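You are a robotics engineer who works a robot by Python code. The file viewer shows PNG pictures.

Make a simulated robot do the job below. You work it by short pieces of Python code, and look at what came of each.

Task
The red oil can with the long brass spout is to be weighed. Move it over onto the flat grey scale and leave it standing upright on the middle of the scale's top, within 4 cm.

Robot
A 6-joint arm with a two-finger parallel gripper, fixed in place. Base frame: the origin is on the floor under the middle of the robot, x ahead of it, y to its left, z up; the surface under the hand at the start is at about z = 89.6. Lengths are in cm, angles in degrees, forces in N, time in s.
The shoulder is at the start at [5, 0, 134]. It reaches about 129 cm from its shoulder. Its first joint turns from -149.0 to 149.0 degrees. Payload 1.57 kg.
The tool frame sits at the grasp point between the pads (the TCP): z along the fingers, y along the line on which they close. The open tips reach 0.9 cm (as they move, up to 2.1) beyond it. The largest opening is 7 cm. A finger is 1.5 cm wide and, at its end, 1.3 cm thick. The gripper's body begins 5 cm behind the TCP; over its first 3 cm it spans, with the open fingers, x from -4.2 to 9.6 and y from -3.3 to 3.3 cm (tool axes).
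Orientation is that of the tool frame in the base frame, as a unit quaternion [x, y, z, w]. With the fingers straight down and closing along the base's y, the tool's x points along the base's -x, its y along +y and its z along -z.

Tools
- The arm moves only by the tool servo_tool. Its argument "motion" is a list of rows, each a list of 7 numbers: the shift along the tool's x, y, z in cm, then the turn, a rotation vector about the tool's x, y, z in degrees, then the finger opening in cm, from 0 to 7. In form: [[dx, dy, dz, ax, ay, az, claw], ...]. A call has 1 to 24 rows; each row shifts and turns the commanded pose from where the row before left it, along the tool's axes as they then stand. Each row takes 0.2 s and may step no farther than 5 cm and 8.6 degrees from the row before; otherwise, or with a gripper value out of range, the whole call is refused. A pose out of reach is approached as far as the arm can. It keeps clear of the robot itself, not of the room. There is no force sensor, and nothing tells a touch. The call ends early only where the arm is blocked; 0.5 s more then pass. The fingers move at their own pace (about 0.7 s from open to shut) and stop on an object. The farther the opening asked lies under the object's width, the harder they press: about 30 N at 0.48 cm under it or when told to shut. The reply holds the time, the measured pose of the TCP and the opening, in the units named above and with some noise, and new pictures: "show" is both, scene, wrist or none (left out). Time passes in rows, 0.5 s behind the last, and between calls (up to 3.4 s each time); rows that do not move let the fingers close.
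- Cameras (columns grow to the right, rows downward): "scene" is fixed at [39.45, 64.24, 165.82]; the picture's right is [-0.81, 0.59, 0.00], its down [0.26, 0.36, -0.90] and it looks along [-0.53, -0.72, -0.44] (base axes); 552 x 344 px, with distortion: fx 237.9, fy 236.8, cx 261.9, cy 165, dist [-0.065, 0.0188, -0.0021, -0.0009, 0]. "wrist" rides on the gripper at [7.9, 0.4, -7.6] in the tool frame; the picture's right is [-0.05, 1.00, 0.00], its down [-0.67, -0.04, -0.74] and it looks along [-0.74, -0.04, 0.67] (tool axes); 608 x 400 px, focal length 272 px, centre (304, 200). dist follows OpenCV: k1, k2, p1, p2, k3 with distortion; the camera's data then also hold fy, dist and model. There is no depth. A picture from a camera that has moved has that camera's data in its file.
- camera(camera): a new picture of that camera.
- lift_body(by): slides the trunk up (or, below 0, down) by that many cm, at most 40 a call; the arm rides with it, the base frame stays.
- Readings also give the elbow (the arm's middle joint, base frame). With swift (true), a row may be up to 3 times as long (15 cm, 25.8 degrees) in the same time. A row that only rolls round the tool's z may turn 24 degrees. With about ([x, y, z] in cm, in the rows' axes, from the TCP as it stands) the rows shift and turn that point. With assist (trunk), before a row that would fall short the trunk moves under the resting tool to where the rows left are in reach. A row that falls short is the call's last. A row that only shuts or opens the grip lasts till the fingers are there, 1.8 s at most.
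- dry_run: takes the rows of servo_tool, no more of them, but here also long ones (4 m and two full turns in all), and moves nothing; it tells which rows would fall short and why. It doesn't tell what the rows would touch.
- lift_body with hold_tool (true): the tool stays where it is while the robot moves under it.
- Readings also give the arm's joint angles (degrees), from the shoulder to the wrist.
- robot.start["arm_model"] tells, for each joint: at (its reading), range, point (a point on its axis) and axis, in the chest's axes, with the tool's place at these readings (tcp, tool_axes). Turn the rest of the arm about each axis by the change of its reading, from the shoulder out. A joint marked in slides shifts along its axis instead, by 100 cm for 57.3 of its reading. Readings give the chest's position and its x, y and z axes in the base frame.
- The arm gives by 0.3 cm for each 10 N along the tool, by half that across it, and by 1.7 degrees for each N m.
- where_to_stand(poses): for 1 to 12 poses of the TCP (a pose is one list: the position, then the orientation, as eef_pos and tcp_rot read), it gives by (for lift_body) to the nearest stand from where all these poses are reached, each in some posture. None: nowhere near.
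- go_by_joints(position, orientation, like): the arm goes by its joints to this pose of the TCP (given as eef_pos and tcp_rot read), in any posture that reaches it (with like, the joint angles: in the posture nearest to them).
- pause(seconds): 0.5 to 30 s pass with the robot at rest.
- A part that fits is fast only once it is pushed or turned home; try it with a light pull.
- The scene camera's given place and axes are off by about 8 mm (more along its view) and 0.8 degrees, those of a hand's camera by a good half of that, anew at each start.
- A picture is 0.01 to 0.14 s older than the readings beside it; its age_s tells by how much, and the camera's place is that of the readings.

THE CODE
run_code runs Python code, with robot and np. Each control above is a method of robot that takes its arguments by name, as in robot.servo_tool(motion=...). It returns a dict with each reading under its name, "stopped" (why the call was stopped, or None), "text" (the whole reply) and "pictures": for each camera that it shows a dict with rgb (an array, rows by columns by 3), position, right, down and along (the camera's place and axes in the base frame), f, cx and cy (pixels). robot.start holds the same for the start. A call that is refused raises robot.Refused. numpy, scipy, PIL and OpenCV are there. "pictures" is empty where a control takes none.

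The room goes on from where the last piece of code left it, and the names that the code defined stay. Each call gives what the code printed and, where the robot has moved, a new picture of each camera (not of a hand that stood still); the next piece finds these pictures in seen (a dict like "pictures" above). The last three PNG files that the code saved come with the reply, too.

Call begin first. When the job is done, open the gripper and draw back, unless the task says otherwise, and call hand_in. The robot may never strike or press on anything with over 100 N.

Request:
begin()

```text
The code runs in /workdir/runs/start0.
clock: 0.0
eef_pos: [18.18, -62.66, 115.32]
tcp_rot: [0.0, 1.0, 0.0, 0.0]
finger_gap: 6.96
joint angles: [78.1, 0.0, 5.2, 4.1, 0.0, -90.0, -78.1]
elbow: [16.04, -52.99, 134.02]
trunk travel left (down, up): [-83.5, 13.5]
chest position: [0.09, 0.0, 133.94]
chest axes: [[1.0, 0.0, 0.0002], [0.0, 1.0, 0.0], [-0.0002, 0.0, 1.0]]
at 0 s; pictures: scene, wrist
```

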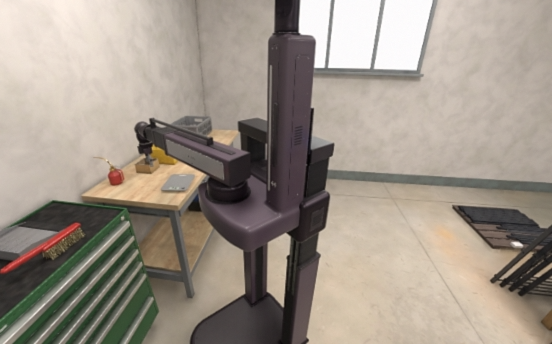

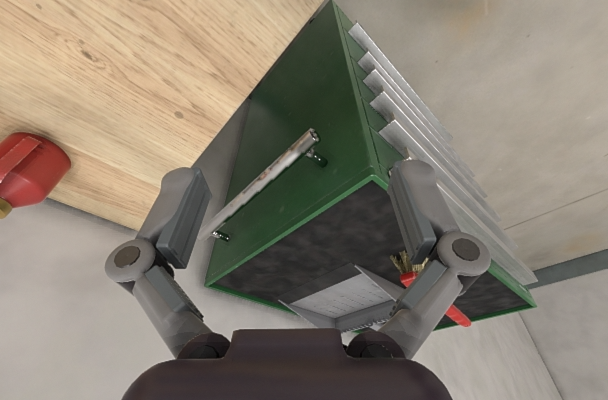

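```python
from PIL import Image
print({k:v for k,v in robot.start.items() if k!='pictures'})
for k,p in robot.start['pictures'].items():
    print(k,{a:b for a,b in p.items() if a!='rgb'})
im=Image.fromarray(robot.start['pictures']['scene']['rgb'])
im.crop((60,90,260,220)).resize((1400,910),Image.LANCZOS).save('a.png')
im.crop((0,180,200,344)).resize((1200,984),Image.LANCZOS).save('b.png')
Image.fromarray(robot.start['pictures']['wrist']['rgb']).resize((1216,800),Image.LANCZOS).save('c.png')
```

```text
{'stopped': None, 'text': 'clock: 0.0\neef_pos: [18.18, -62.66, 115.32]\ntcp_rot: [0.0, 1.0, 0.0, 0.0]\nfinger_gap: 6.96\njoint angles: [78.1, 0.0, 5.2, 4.1, 0.0, -90.0, -78.1]\nelbow: [16.04, -52.99, 134.02]\ntrunk travel left (down, up): [-83.5, 13.5]\nchest position: [0.09, 0.0, 133.94]\nchest axes: [[1.0, 0.0, 0.0002], [0.0, 1.0, 0.0], [-0.0002, 0.0, 1.0]]', 'clock': 0.0, 'eef_pos': [18.18, -62.66, 115.32], 'tcp_rot': [0.0, 1.0, 0.0, 0.0], 'finger_gap': 6.96, 'joint angles': [78.1, 0.0, 5.2, 4.1, 0.0, -90.0, -78.1], 'elbow': [16.04, -52.99, 134.02], 'trunk travel left (down, up)': [-83.5, 13.5], 'chest position': [0.09, 0.0, 133.94], 'chest axes': [[1.0, 0.0, 0.0002], [0.0, 1.0, 0.0], [-0.0002, 0.0, 1.0]], 'arm_model': {'at': [78.1, 0.01, 5.15, 4.09, 0.0, -90.0, -78.1], 'range': [[-147.0, 147.0], [0.0, 0.0], [0.0, 18.0], [0.0, 18.0], [-164.0, 164.0], [-115.0, 115.0], [-172.0, 172.0]], 'point': [[5.02, 0.0, -10.99], [5.03, 0.0, 0.01], [14.31, -44.02, 0.01], [16.19, -52.96, 0.01], [16.19, -52.96, 0.01], [18.25, -62.74, 0.01], [18.25, -62.74, -6.49]], 'axis': [[-0.0002, 0.0, -1.0], [0.0, 0.0, 0.0], [0.2063, -0.9785, 0.0], [0.2063, -0.9785, 0.0], [0.2063, -0.9785, 0.0], [-0.9785, -0.2063, 0.0003], [-0.0003, 0.0, -1.0]], 'slides': [False, False, True, True, False, False,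 False], 'tcp': [18.25, -62.74, -18.6], 'tool_axes': [[-1.0, -0.0001, 0.0003], [-0.0001, 1.0, 0.0], [-0.0003, 0.0, -1.0]]}}
scene {'position': array([ 39.45,  64.24, 165.82]), 'right': array([-0.8064,  0.5914,  0.    ]), 'down': array([ 0.2622,  0.3575, -0.8963]), 'along': array([-0.5301, -0.7228, -0.4434]), 'f': 237.9, 'cx': 261.9, 'cy': 165.0, 'fy': 236.8, 'dist': array([-0.065 ,  0.0188, -0.0021, -0.0009,  0.    ]), 'model': 'radial', 'age_s': 0.043}
wrist {'position': array([ 10.31, -62.32, 123.04]), 'right': array([5.250e-02, 9.986e-01, 7.000e-04]), 'down': array([ 0.6668, -0.0356,  0.7444]), 'along': array([ 0.7434, -0.0386, -0.6678]), 'f': 272.1, 'cx': 304.0, 'cy': 200.0, 'age_s': 0.014}
at 0 s; pictures: a.png, b.png, c.png
```

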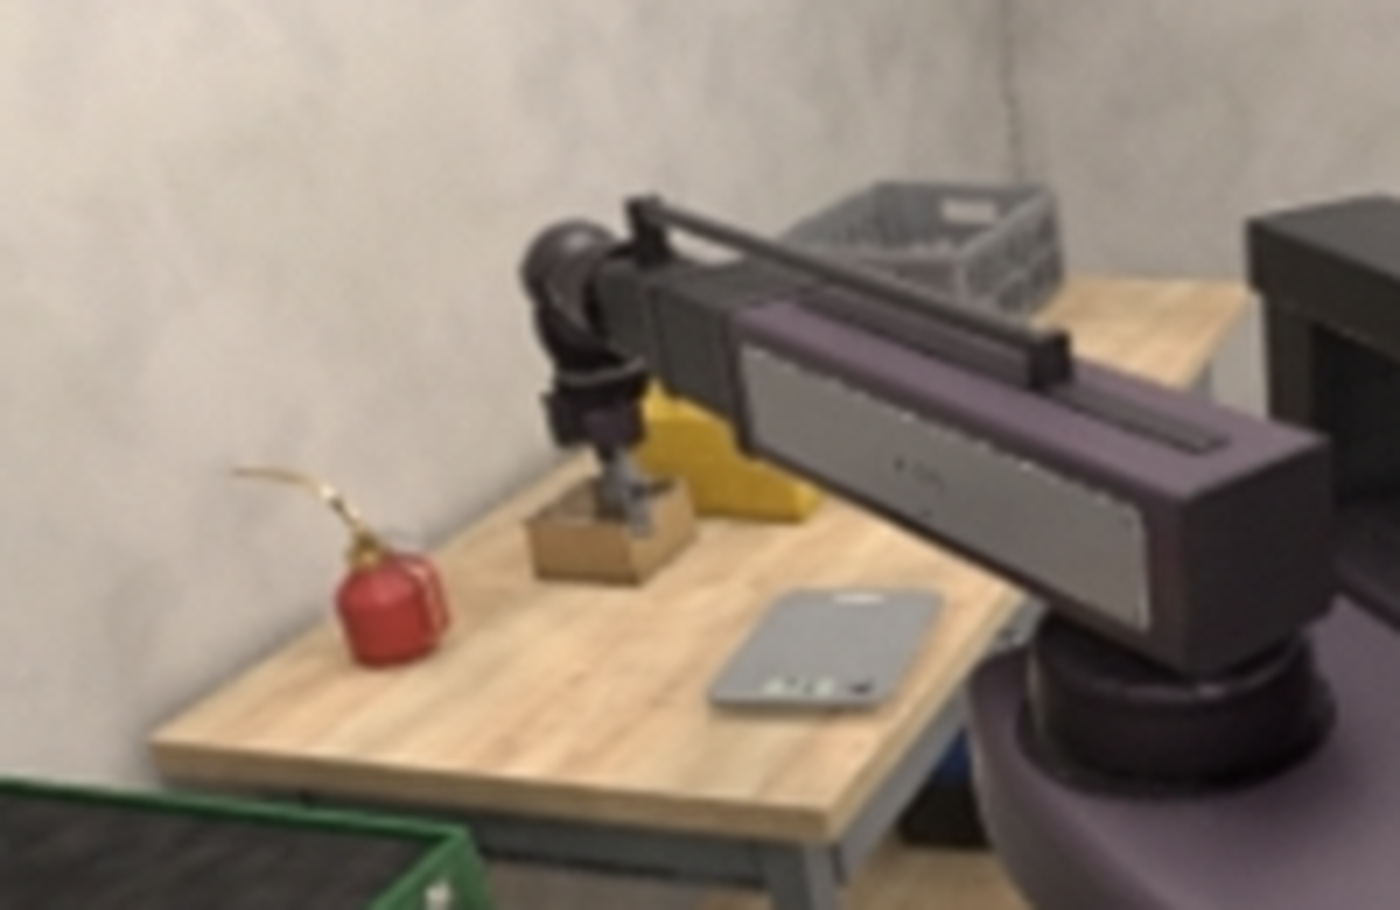

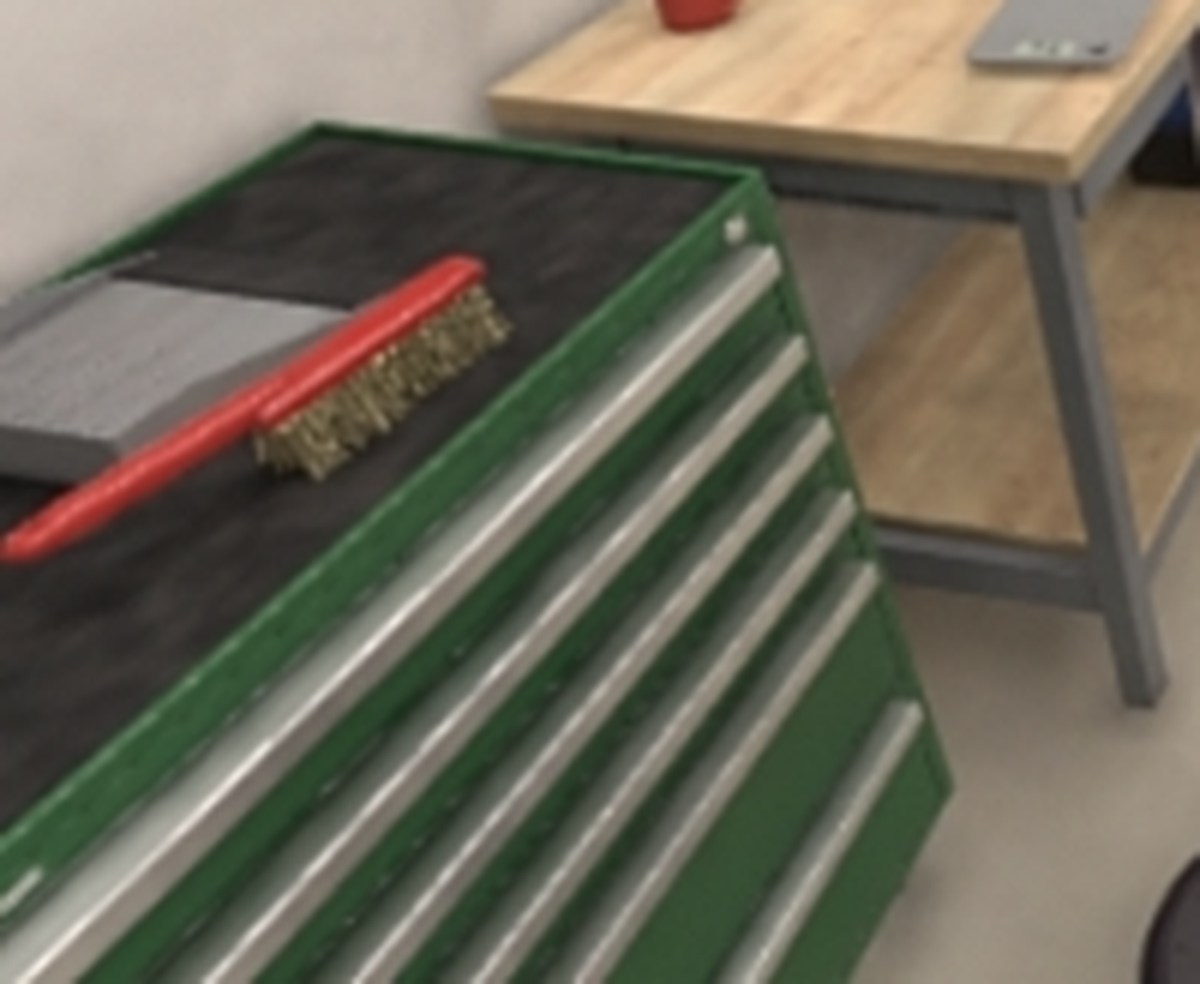

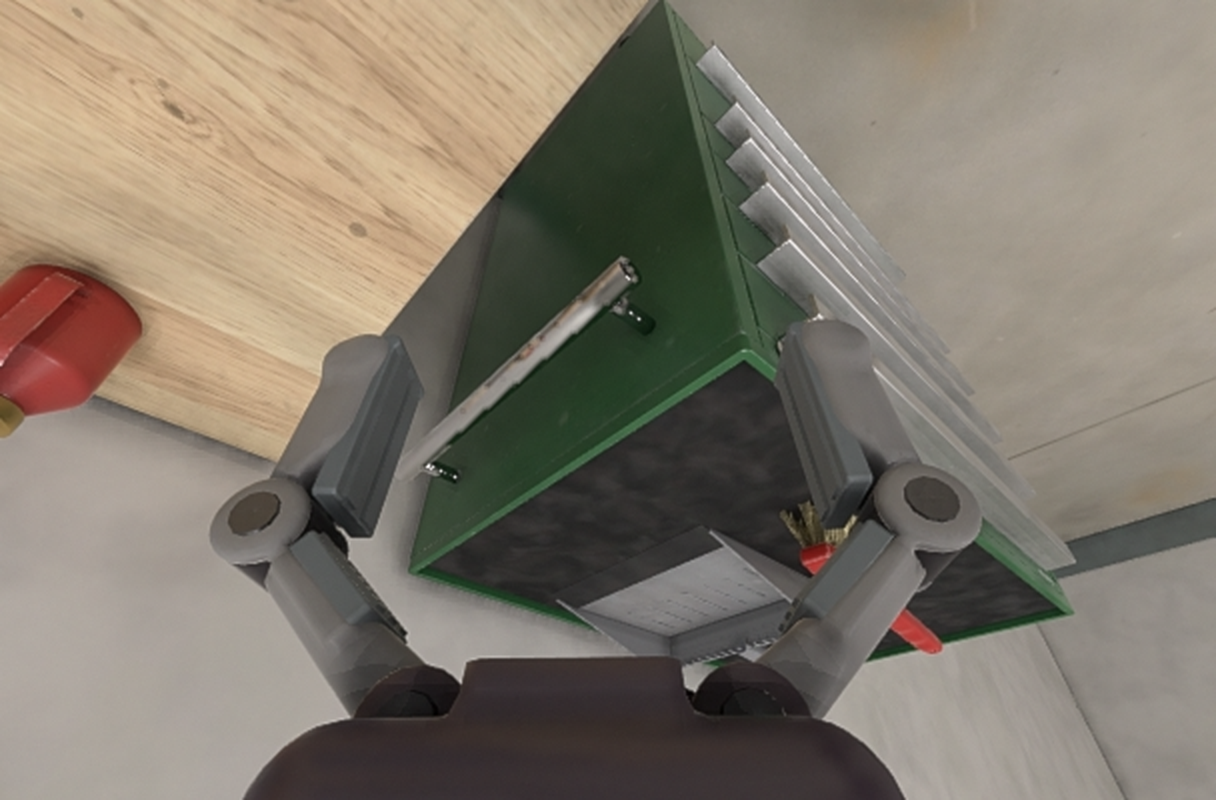

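```python
import cv2
from scipy.spatial.transform import Rotation as Rot
def ray(p,u,v):
    if 'dist' in p:
        K=np.array([[p['f'],0,p['cx']],[0,p.get('fy',p['f']),p['cy']],[0,0,1]])
        x,y=cv2.undistortPoints(np.array([[[u,v]]],float),K,np.array(p['dist'],float))[0,0]
    else:
        x=(u-p['cx'])/p['f'];y=(v-p['cy'])/p['f']
    d=np.array(p['along'])+x*np.array(p['right'])+y*np.array(p['down'])
    return np.array(p['position'],float),d/np.linalg.norm(d)
def onz(p,u,v,z):
    o,d=ray(p,u,v);return o+d*(z-o[2])/d[2]
def proj(p,X):
    X=np.atleast_2d(X)-p['position']
    c=np.stack([X@p['right'],X@p['down'],X@p['along']],1)
    K=np.array([[p['f'],0,p['cx']],[0,p.get('fy',p['f']),p['cy']],[0,0,1]],float)
    return cv2.projectPoints(c,np.zeros(3),np.zeros(3),K,np.array(p.get('dist',np.zeros(5)),float))[0][:,0]
def tri(obs):
    A=np.zeros((3,3));b=np.zeros(3);rs=[]
    for p,u,v in obs:
        o,d=ray(p,u,v);M=np.eye(3)-np.outer(d,d);A+=M;b+=M@o;rs.append((o,M))
    X=np.linalg.solve(A,b)
    return X,[round(float(np.linalg.norm(M@(X-o))),2) for o,M in rs]
np.set_printoptions(precision=2,suppress=True)
S0=robot.start['pictures']['scene'];W0=robot.start['pictures']['wrist']
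f=lambda x,y:(60+x/7-0.5,90+y/7-0.5)
for n,xy in dict(can=(395,650),sc1=(710,700),sc2=(885,705),sc3=(945,595),sc4=(790,592),t1=(150,742),t2=(830,812),t3=(1250,285),box=(640,585),box2=(535,578),box3=(695,540),yel=(805,520)).items():
    print(n,onz(S0,*f(*xy),89.6))
print(onz(W0,45,160,89.6))
print(robot.dry_run(motion=[[0,0,10,0,0,0,7]])['text'])
print(robot.dry_run(motion=[[0,0,-10,0,0,0,7]])['text'])
```

```text
can [ 38.78 -94.74  89.6 ]
sc1 [ 17.28 -68.9   89.6 ]
sc2 [  5.18 -59.26  89.6 ]
sc3 [ -6.62 -75.06  89.6 ]
sc4 [  5.37 -84.49  89.6 ]
t1 [ 58.23 -89.76  89.6 ]
t2 [ 14.25 -46.72  89.6 ]
t3 [ -79.86 -139.9    89.6 ]
box [ 16.97 -94.64  89.6 ]
box2 [  25.21 -102.37   89.6 ]
box3 [   9.83 -101.6    89.6 ]
yel [ -0.98 -99.56  89.6 ]
[  35.91 -104.62   89.6 ]
would fall short: row 1 (row 1: the arm can't take that pose from this posture; short by 9.9 cm and 0.0 degrees; the last pose is in reach with the trunk moved by -10.0 cm; with assist the robot looks for a place from which the rows are in reach)
would fall short: row 1 (row 1: the arm can't take that pose from this posture; short by 10.1 cm and 0.0 degrees; the last pose is in reach with the trunk moved by 10.0 cm; with assist the robot looks for a place from which the rows are in reach)
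at 0 s; pictures: scene, wrist
```

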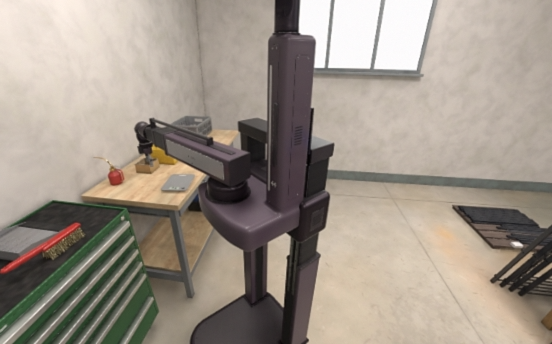

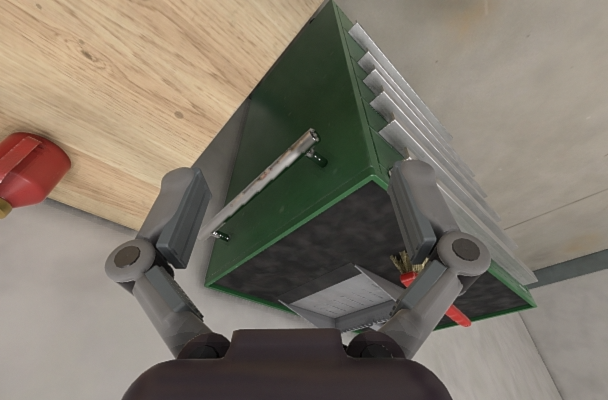

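```python
last=robot.start
def upd(r):
    global last
    last=r
    return r
def pose():
    return np.array(last['eef_pos'],float),Rot.from_quat(last['tcp_rot'])
def ori(head,tilt=0,roll=0):
    # head: heading of tool -x (deg); tilt: fingers swing from down toward the heading
    R0=Rot.from_quat([0,1,0,0])
    return Rot.from_euler('z',head,degrees=True)*Rot.from_euler('y',-tilt,degrees=True)*R0*Rot.from_euler('z',roll,degrees=True)
def rows_to(P,R,claw,step=3.0,astep=6.0,frm=None):
    p0,R0=frm if frm is not None else pose()
    P=np.array(P,float)
    rv=(R0.inv()*R).as_rotvec()
    n=int(max(1,np.ceil(np.linalg.norm(P-p0)/step),np.ceil(np.degrees(np.linalg.norm(rv))/astep)))
    rows=[];Rc=R0
    for i in range(n):
        d=Rc.inv().apply((P-p0)/n)
        rows.append([*map(float,d),*map(float,np.degrees(rv/n)),float(claw)])
        Rc=Rc*Rot.from_rotvec(rv/n)
    return rows
def st(r=None):
    r=r or last
    print(r['clock'],r['eef_pos'],r['tcp_rot'],'gap',r['finger_gap'],'j',r['joint angles'],r['trunk travel left (down, up)'],'stopped',r['stopped'])
def go(P,R,claw,step=3.0,astep=6.0,**kw):
    rows=rows_to(P,R,claw,step,astep)
    for i in range(0,len(rows),24):
        r=upd(robot.servo_tool(motion=rows[i:i+24],**kw))
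        if r['stopped']: print(r['text']);break
    st()
def lift(by,**kw):
    upd(robot.lift_body(by=float(by),**kw));st()
def snap(cam='wrist'):
    return robot.camera(camera=cam)['pictures'][cam]
def save(p,name,box=None,k=2):
    im=Image.fromarray(p['rgb'])
    if box: im=im.crop(box)
    im.resize((im.width*k,im.height*k),Image.LANCZOS).save(name)
lift(6)
P,R=pose()
go([20,-66,P[2]],ori(-65),7)
W1=snap();save(W1,'a.png')
```

```text
1.3 [18.17, -62.68, 121.32] [0.0, 1.0, 0.0, 0.0] gap 6.96 j [78.1, 0.0, 5.1, 4.1, 0.0, -90.0, -78.1] [-89.5, 7.5] stopped None
3.9 [20.18, -66.03, 121.35] [0.537, 0.843, 0.0, 0.0] gap 6.96 j [77.1, 0.0, 6.2, 5.2, 0.0, -90.1, -12.2] [-89.5, 7.5] stopped None
at 4 s; pictures: scene, wrist, a.png
```

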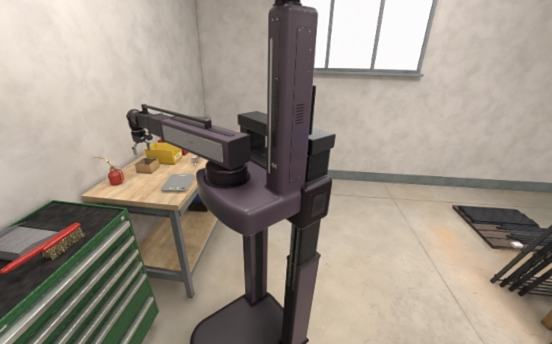

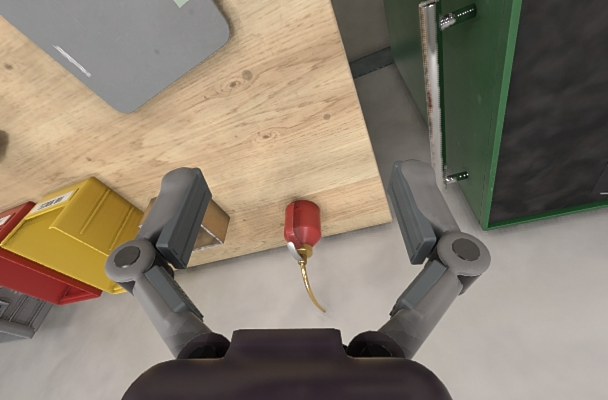

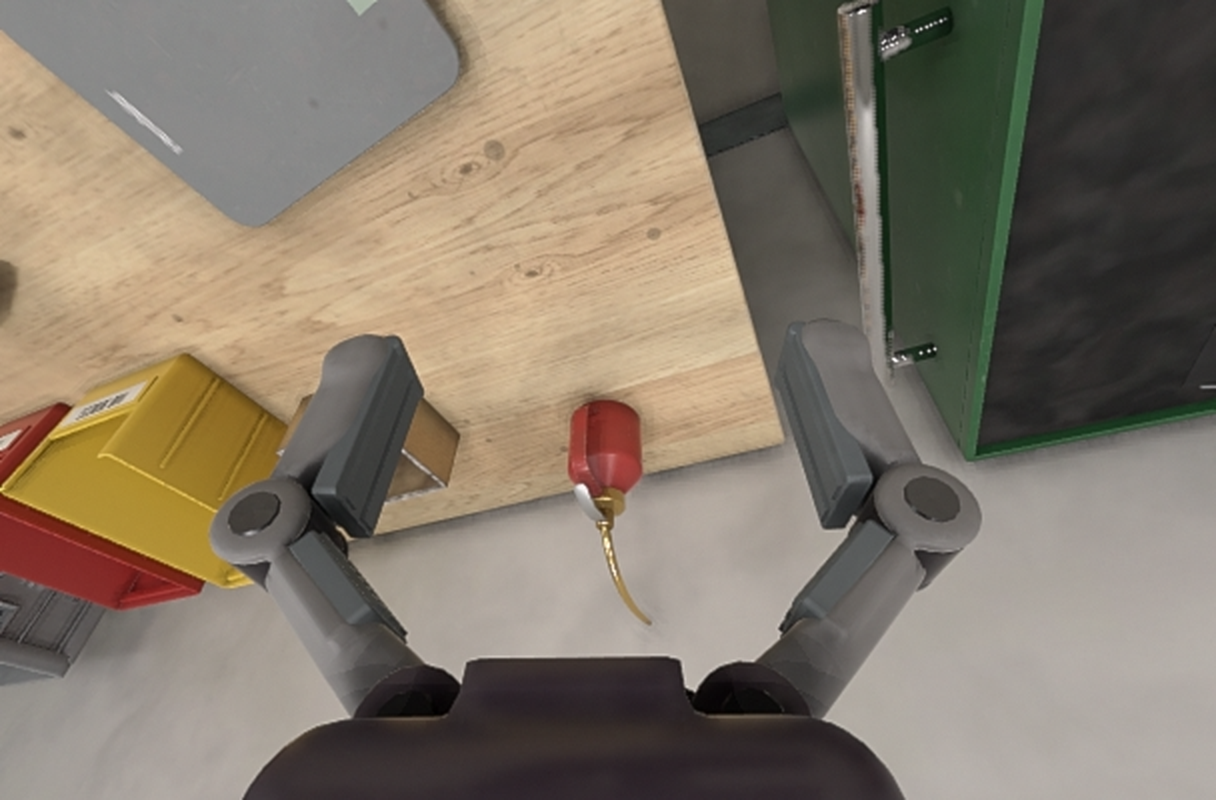

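```python
z=pose()[0][2]
go([10,-52,z],ori(-100),7)
W2=snap();save(W2,'a.png')
go([12,-80,z],ori(-35),7)
W3=snap();save(W3,'b.png')
go([33,-82,z],ori(-70),7)
W4=snap();save(W4,'c.png')
```

```text
5.5 [9.95, -52.19, 121.37] [0.767, 0.641, 0.0, 0.002] gap 6.96 j [84.8, 0.0, 1.7, 0.8, 0.3, -89.8, 15.4] [-89.5, 7.5] stopped None
8.2 [11.97, -79.9, 121.48] [0.297, 0.955, 0.0, -0.003] gap 6.96 j [84.9, 0.0, 9.7, 8.8, -0.3, -90.1, -50.3] [-89.5, 7.5] stopped None
8.9 [13.66, -80.07, 121.35] [0.324, 0.946, 0.002, -0.003] gap 6.96 j [83.8, 0.0, 9.8, 8.9, -0.2, -90.3, -46.1] [-89.5, 7.5] stopped None
at 9 s; pictures: scene, wrist, a.png, b.png, c.png
```

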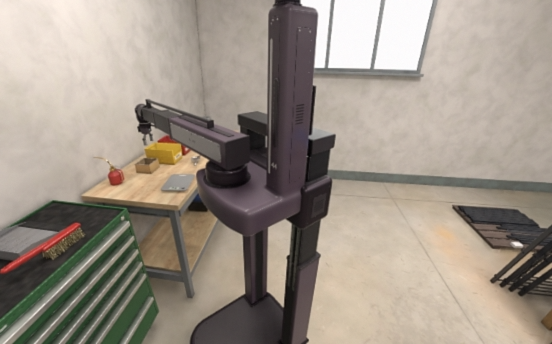

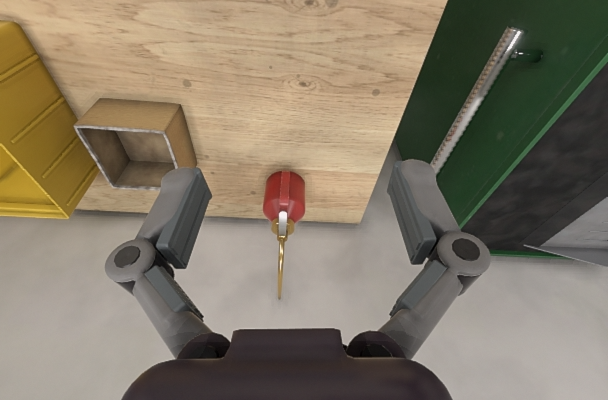

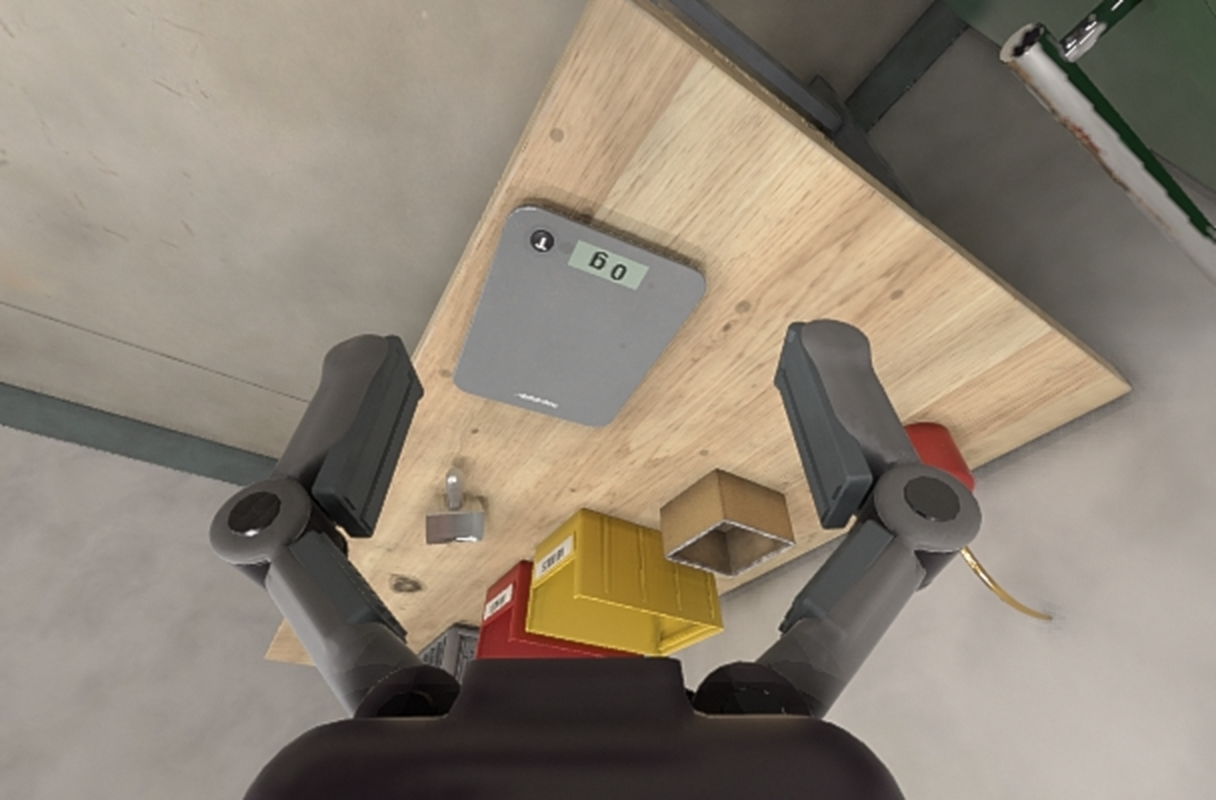

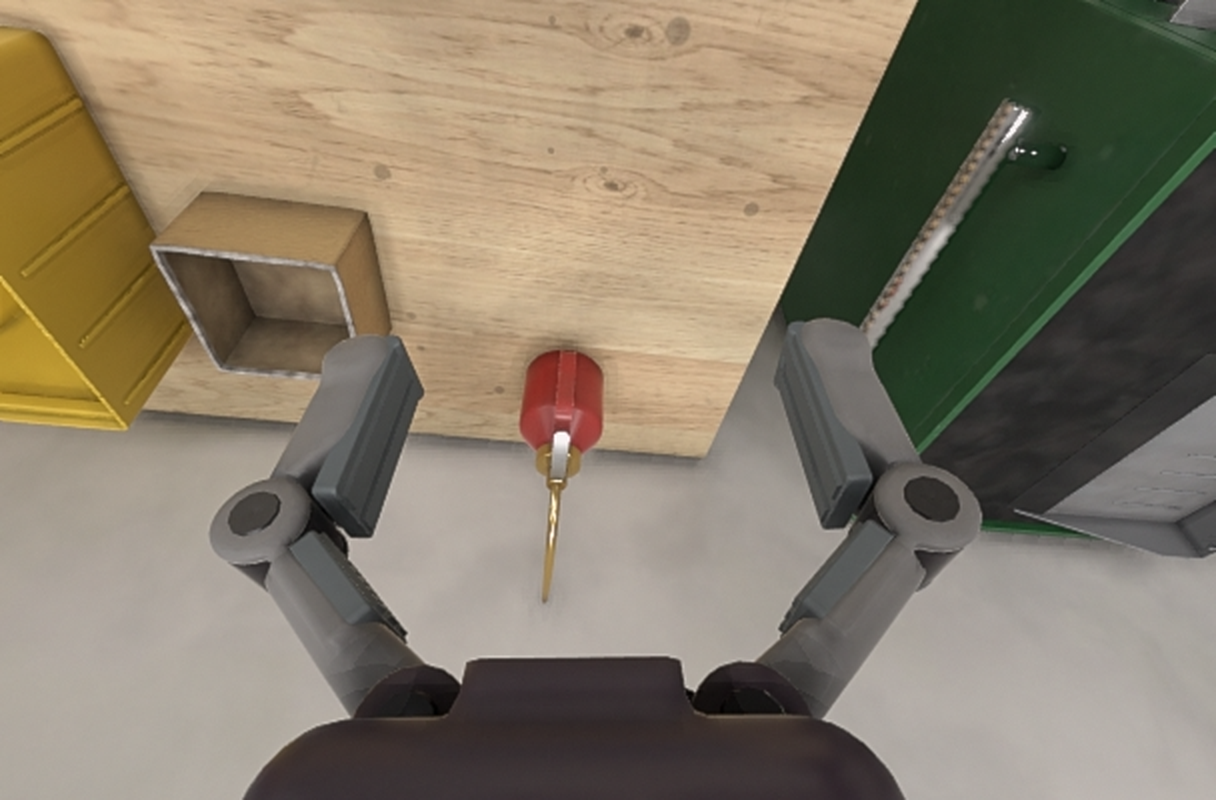

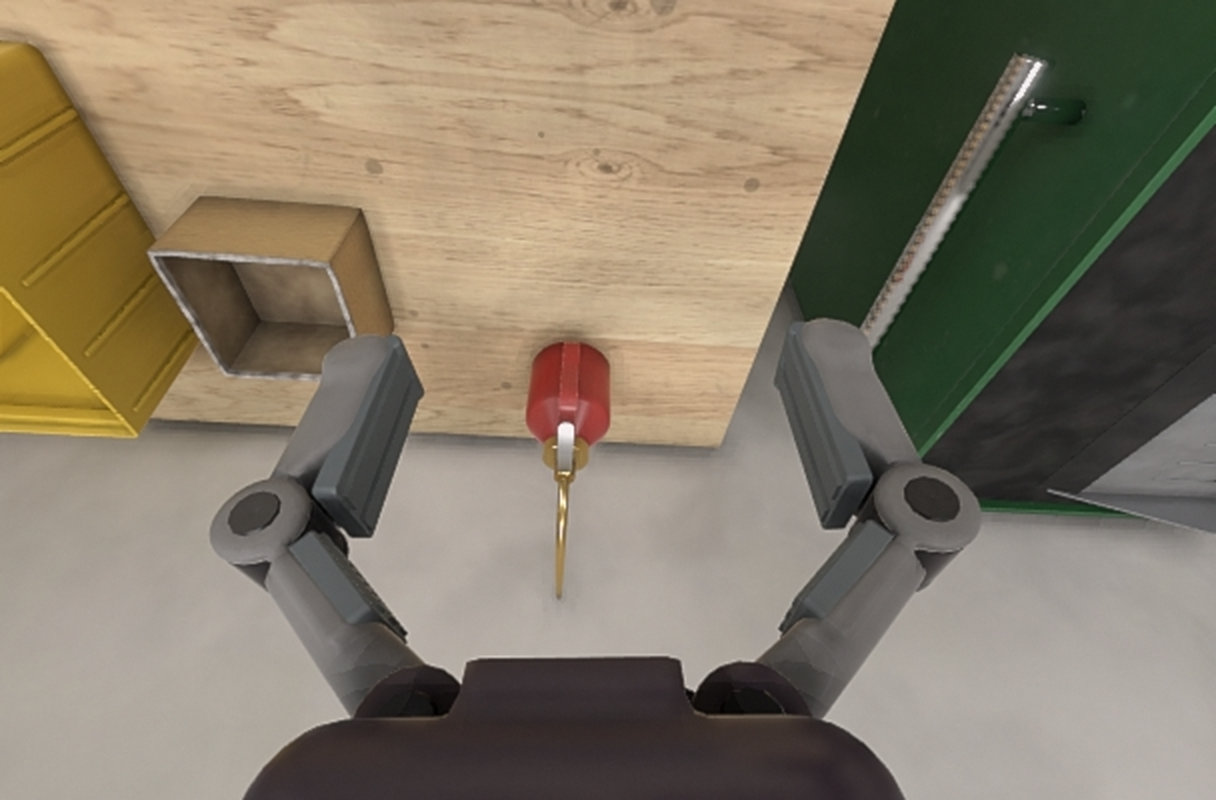

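```python
print(last['text'])
h=lambda p,x,y:(p,x/2-0.25,y/2-0.25)
print('spout tip',tri([h(W1,650,624),h(W2,1050,618),h(W3,544,601),h(W4,559,598),(S0,*f(232,472))]))
print('spout tip',tri([h(W1,650,624),h(W2,1050,618),h(W3,544,601),h(W4,559,598)]))
print('spout base',tri([h(W1,604,524),h(W3,556,484),h(W4,564,476)]))
print('knot',tri([h(W1,654,233),h(W2,896,295),h(W3,751,209),h(W4,752,185)]))
print('knot2',tri([h(W1,494,150),h(W2,744,307),h(W3,678,31)]))
print('corner',tri([h(W1,785,441),h(W2,1132,388),h(W3,706,457),h(W4,720,446)]))
print('lever end',tri([h(W1,580,484),h(W3,561,432),h(W4,567,423)]))
print('scale dot',tri([h(W1,314,104),h(W2,624,346)]))
print('logo',tri([h(W1,181,152),h(W2,557,407)]))
```

```text
clock: 8.9
eef_pos: [13.66, -80.07, 121.35]
tcp_rot: [0.324, 0.946, 0.002, -0.003]
finger_gap: 6.96
joint angles: [83.8, 0.0, 9.8, 8.9, -0.2, -90.3, -46.1]
elbow: [12.71, -69.92, 139.86]
out of reach, approached as far as the arm can: row 1 (row 1: the arm can't take that pose from this posture; short by 0.9 cm and 1.0 degrees)
joints allow a turn about the tool's z of: [210.0, -120.0]
trunk travel left (down, up): [-89.5, 7.5]
chest position: [-0.22, 0.04, 139.92]
chest axes: [[1.0, 0.0, 0.0005], [0.0, 1.0, 0.0001], [-0.0005, -0.0001, 1.0]]
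spout tip (array([  46.65, -115.64,  105.54]), [1.44, 1.51, 0.63, 0.69, 3.22])
spout tip (array([  43.9 , -112.24,  107.92]), [0.23, 0.33, 0.16, 0.02])
spout base (array([  34.61, -102.9 ,  102.68]), [0.03, 0.04, 0.01])
knot (array([ 29.57, -79.19,  89.82]), [0.1, 0.47, 0.22, 0.17])
knot2 (array([ 16.23, -77.39,  89.98]), [0.23, 0.55, 0.33])
corner (array([ 56.43, -98.72,  89.23]), [0.17, 0.55, 0.18, 0.23])
lever end (array([ 30.63, -98.86, 101.46]), [0.01, 0.06, 0.06])
scale dot (array([  5.47, -77.02,  93.11]), [0.31, 0.31])
logo (array([ -2.69, -83.44,  93.16]), [0.2, 0.2])
at 9 s; pictures: none, as the robot has not moved
```

```python
def zfor(R):
    # TCP height that the arm can hold at this trunk height
    return last['chest position'][2]+0.01+18.61*R.apply([0,0,1])[2]
R=ori(-70);rows=rows_to([30,-80,zfor(R)],R,7)
print(robot.dry_run(motion=rows)['text'])
go([30,-80,zfor(R)],R,7)
print(last['text'])
W5=snap();save(W5,'a.png')
```

```text
every row is in reach
10.5 [29.35, -79.96, 121.25] [0.56, 0.828, -0.002, 0.003] gap 6.96 j [73.0, 0.0, 10.6, 9.7, -0.1, -89.6, -4.7] [-89.5, 7.5] stopped None
clock: 10.5
eef_pos: [29.35, -79.96, 121.25]
tcp_rot: [0.56, 0.828, -0.002, 0.003]
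finger_gap: 6.96
joint angles: [73.0, 0.0, 10.6, 9.7, -0.1, -89.6, -4.7]
elbow: [26.35, -70.18, 139.86]
out of reach, approached as far as the arm can: row 6 (row 6: the arm can't take that pose from this posture; short by 1.0 cm and 2.0 degrees)
joints allow a turn about the tool's z of: [170.0, -160.0]
trunk travel left (down, up): [-89.5, 7.5]
chest position: [-0.21, 0.03, 139.92]
chest axes: [[1.0, 0.0, 0.0004], [0.0, 1.0, 0.0001], [-0.0004, -0.0001, 1.0]]
at 10 s; pictures: scene, wrist, a.png
```

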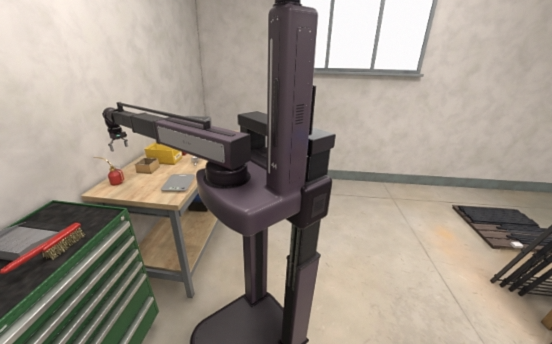

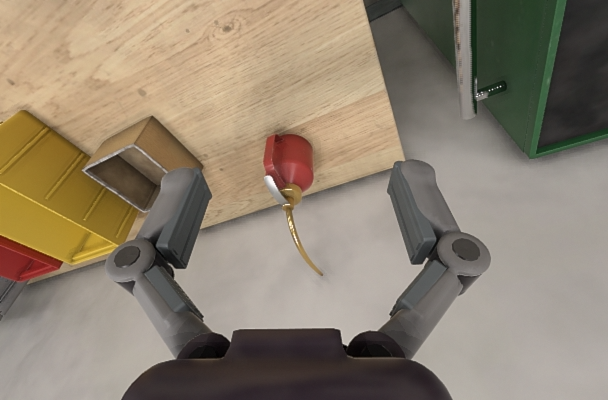

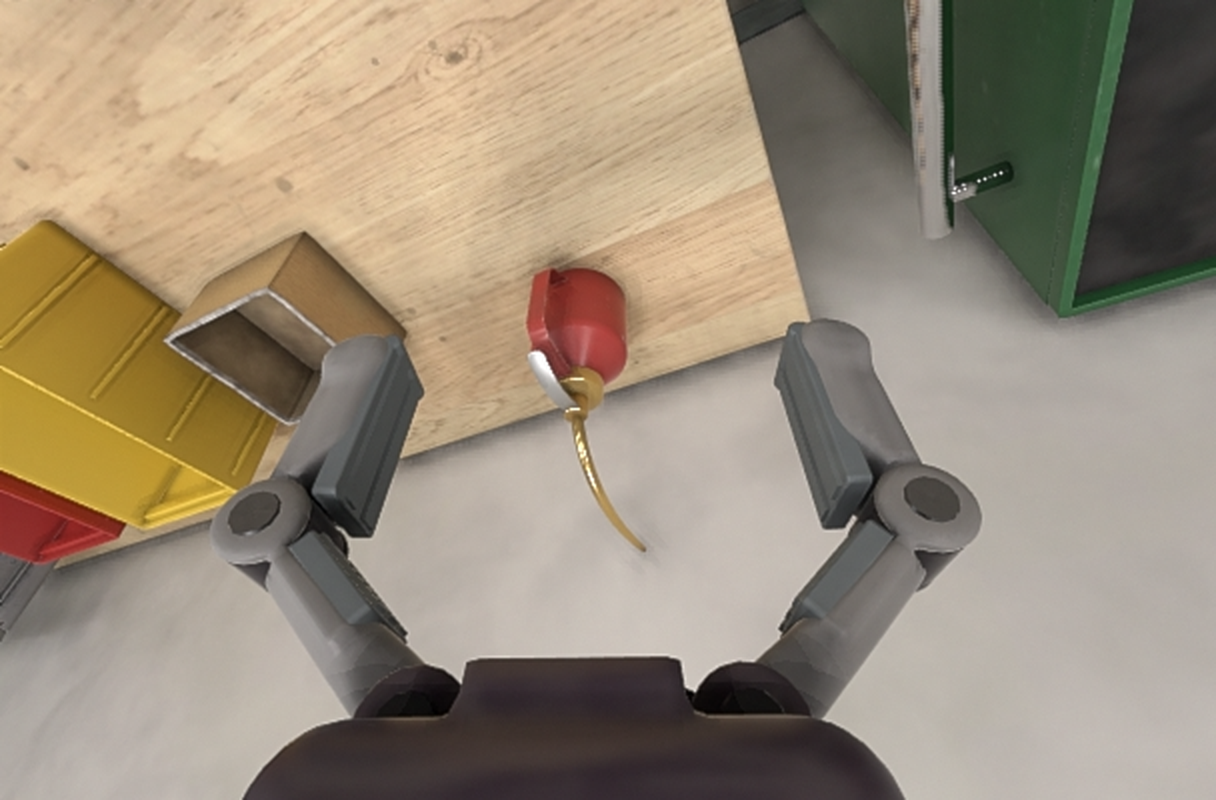

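```python
def go(P,R,claw,step=1.5,astep=3.0,**kw):
    P=np.array(P,float)
    if len(P)==2: P=np.array([P[0],P[1],zfor(R)])
    rows=rows_to(P,R,claw,step,astep)
    for i in range(0,len(rows),24):
        r=upd(robot.servo_tool(motion=rows[i:i+24],**kw))
        ex=[l for l in r['text'].split('\n') if 'short' in l or 'block' in l]
        if r['stopped'] or ex: print('!!',ex,r['stopped']);break
    st()
go([42,-88],ori(-120),7)
W6=snap();save(W6,'a.png')
```

```text
14.6 [41.85, -88.09, 121.4] [0.866, 0.5, 0.001, -0.004] gap 6.96 j [67.2, 0.0, 14.0, 13.2, 0.0, -90.4, 52.7] [-89.5, 7.5] stopped None
at 15 s; pictures: scene, wrist, a.png
```

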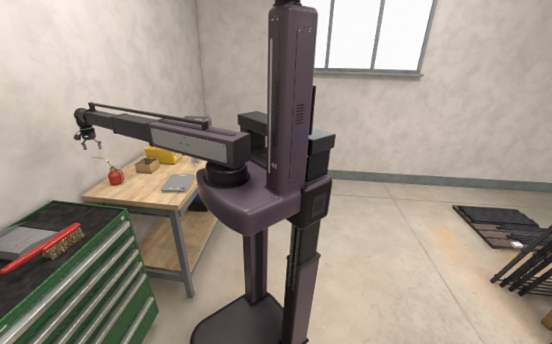

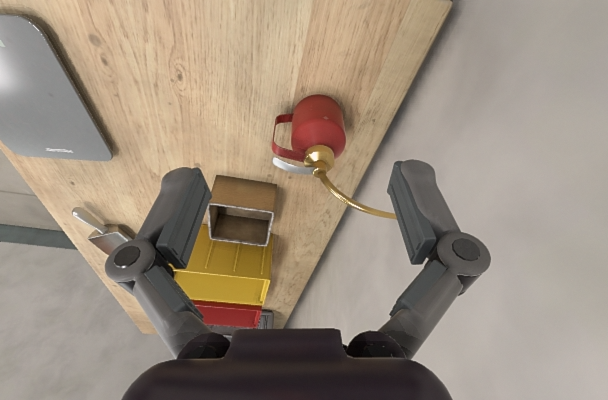

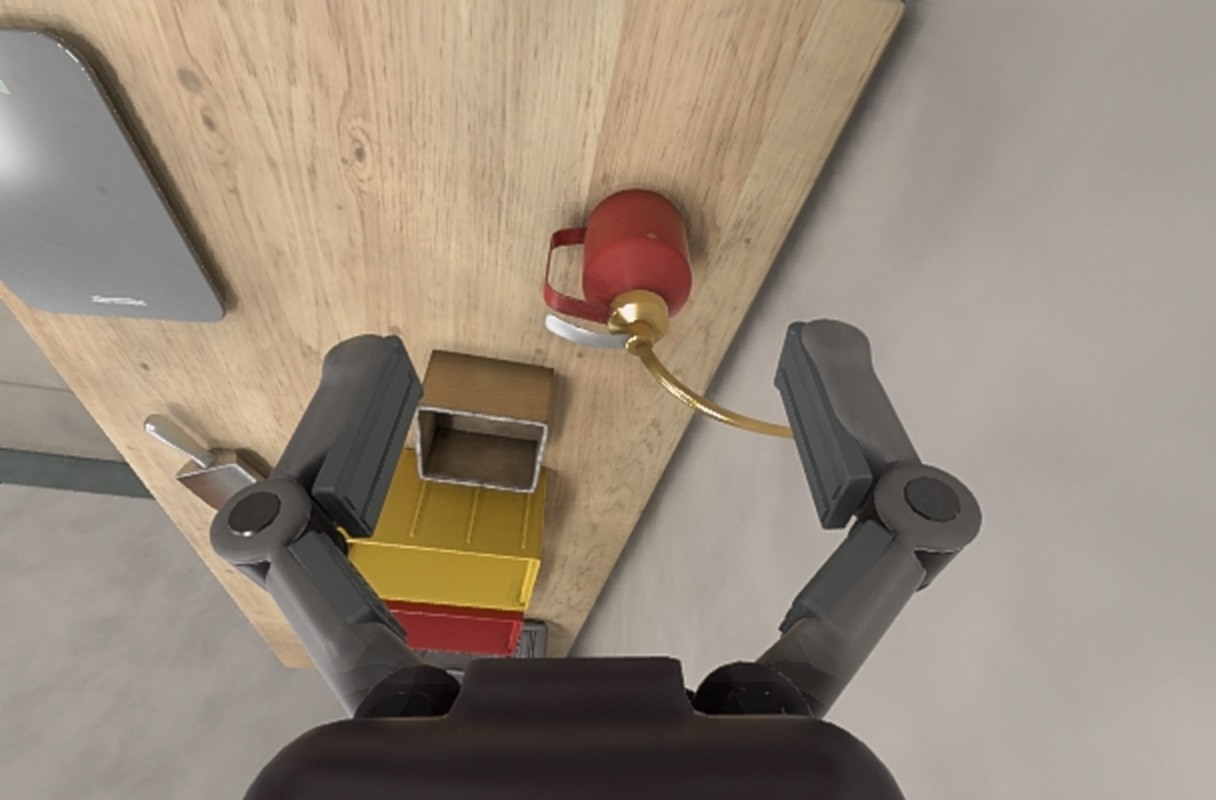

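```python
save(W6,'a.png',(255,80,405,230),7)
save(W5,'b.png',(240,120,340,290),6)
save(W4,'c.png',(240,155,330,310),6)
print('spout base',tri([h(W1,604,524),h(W3,556,484),h(W4,564,476),h(W5,576,413),h(W6,638,345)]))
print('spout tip',tri([h(W1,650,624),h(W2,1050,618),h(W3,544,601),h(W4,559,598),h(W5,645,551)]))
print('knot3',tri([h(W1,532,272),h(W3,611,185),h(W4,607,168),h(W5,454,57),h(W6,360,153)]))
print('scale dot',tri([h(W1,314,104),h(W2,624,346),h(W6,102,189)]))
print('logo',tri([h(W1,181,152),h(W2,557,407),h(W6,146,304)]))
```

```text
spout base (array([  34.58, -102.66,  102.64]), [0.14, 0.24, 0.19, 0.23, 0.34])
spout tip (array([  43.81, -112.1 ,  107.94]), [0.21, 0.37, 0.13, 0.04, 0.18])
knot3 (array([ 21.37, -86.31,  89.64]), [0.18, 0.38, 0.25, 0.19, 0.61])
scale dot (array([  5.45, -77.3 ,  92.45]), [0.5, 0.21, 0.39])
logo (array([ -2.92, -83.97,  92.38]), [0.36, 0.17, 0.3])
at 15 s; pictures: a.png, b.png, c.png
```

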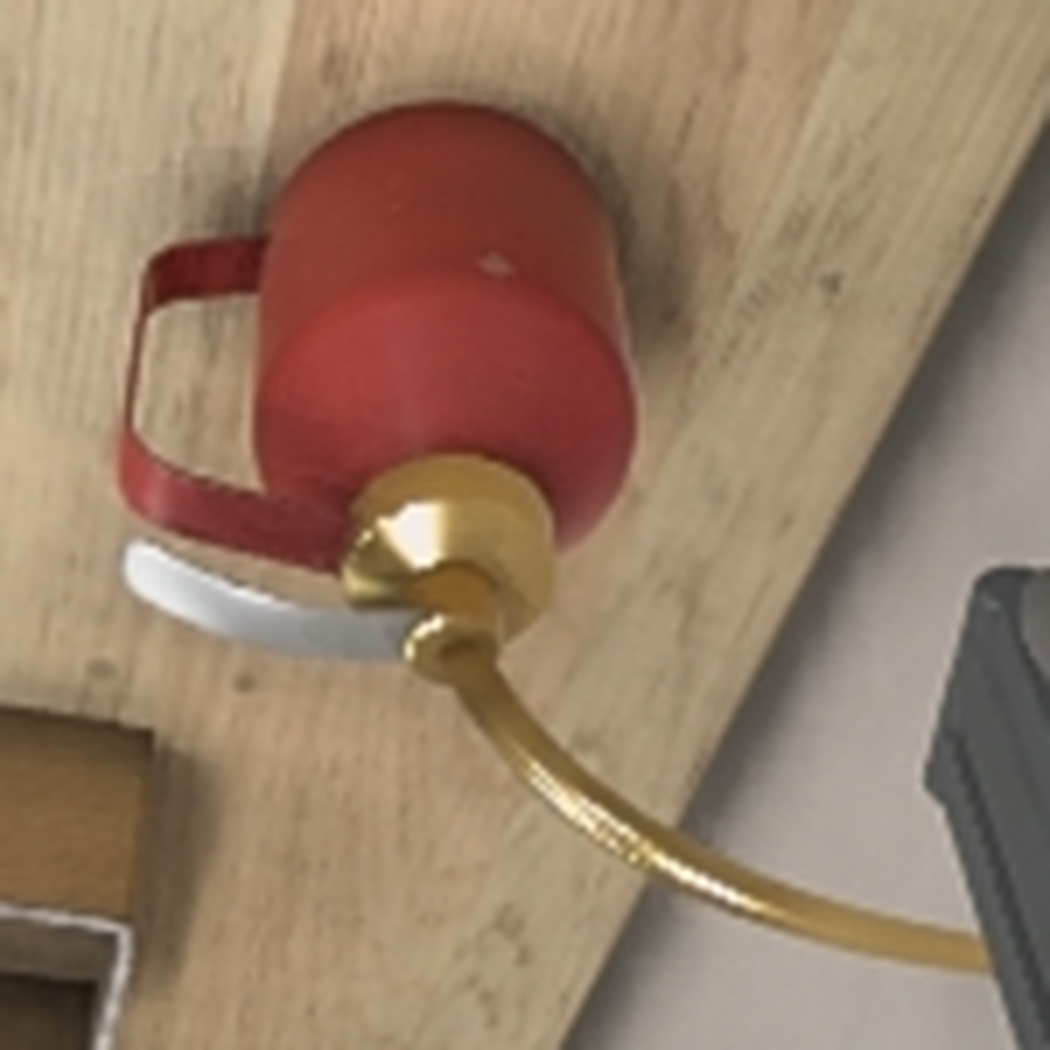

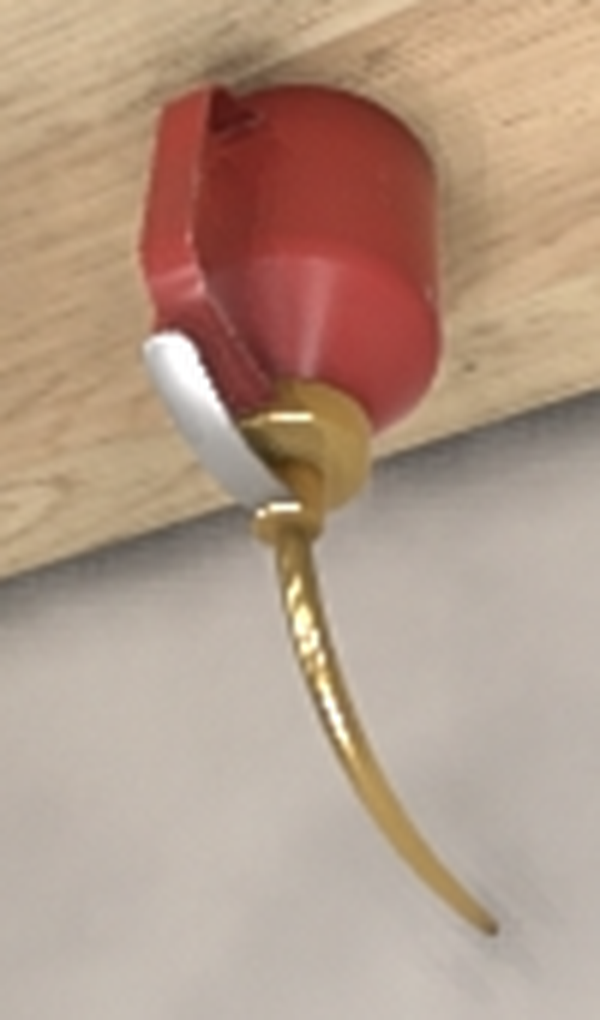

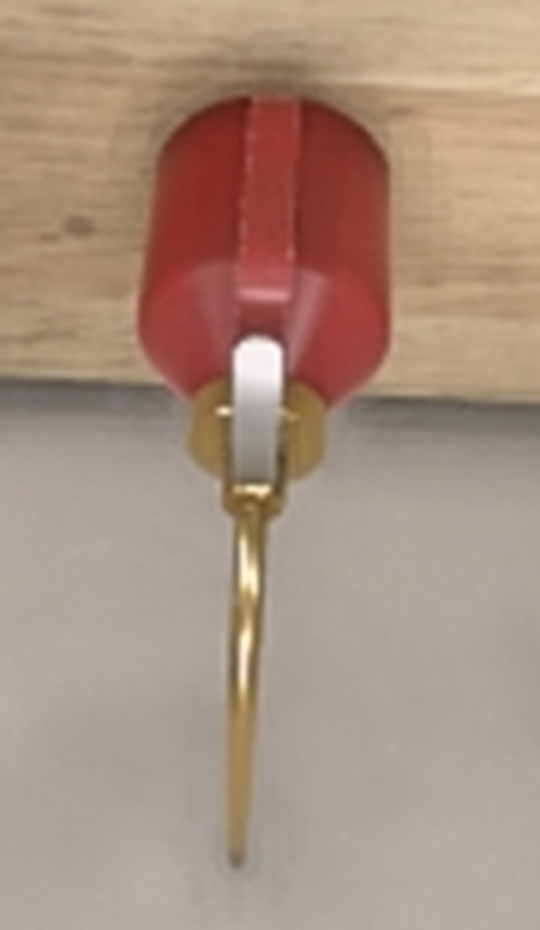

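```python
C=np.array([34.58,-102.66,0]);hd=np.radians(-45.6)
e1=np.array([np.cos(hd),np.sin(hd),0]);e2=np.array([-np.sin(hd),np.cos(hd),0])
def onplane(p,u,v,off=0):
    o,d=ray(p,u,v);t=((C+off*e2-o)@e2)/(d@e2);X=o+t*d
    return np.array([(X-C)@e1,X[2]])
g=lambda x,y:(255+x/7-0.5,80+y/7-0.5)
for n,xy in dict(levend=(128,562),levmid=(280,630),levroot=(405,635),hlow=(265,265),hcornlow=(150,285),hcornup=(125,470),hup=(180,515),hroot=(340,545),sp0=(455,655),sp1=(500,735),sp2=(580,815),sp3=(700,885),sp4=(850,935),sp5=(980,952),shR=(637,415),shL=(253,415),capR=(555,555),capL=(342,560)).items():
    print(n,onplane(W6,*g(*xy)))
from PIL import ImageDraw
def overlay(p,box,k,circs,name,C=None):
    im=Image.fromarray(p['rgb']).crop(box);im=im.resize((im.width*k,im.height*k),Image.LANCZOS);d=ImageDraw.Draw(im)
    a=np.linspace(0,2*np.pi,50)
    for r,z in circs:
        uv=proj(p,np.stack([C[0]+r*np.cos(a),C[1]+r*np.sin(a),z+0*a],1))
        uv=(uv-np.array(box[:2])+0.5)*k
        d.line([tuple(x) for x in uv],fill=(0,255,255),width=1)
    im.save(name)
cs=[(3.75,89.6),(3.75,95.8),(1.9,98.8),(1.9,100.2),(0.8,102.6)]
overlay(W6,(255,80,405,230),7,cs,'a.png',C);overlay(W5,(240,120,340,290),6,cs,'b.png',C);overlay(W4,(240,155,330,310),6,cs,'c.png',C)
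```

```text
levend [ -6.3  101.28]
levmid [ -3.37 102.45]
levroot [ -0.97 101.99]
hlow [-4.09 90.15]
hcornlow [-6.61 91.89]
hcornup [-6.59 98.55]
hup [-5.43 99.63]
hroot [-2.25 99.67]
sp0 [ -0.   102.31]
sp1 [  0.79 104.28]
sp2 [  2.18 105.98]
sp3 [  4.28 107.22]
sp4 [  6.97 107.85]
sp5 [  9.46 107.78]
shR [ 4.52 93.24]
shL [-4.14 95.95]
capR [ 2.21 98.76]
capL [ -2.21 100.12]
at 15 s; pictures: a.png, b.png, c.png
```

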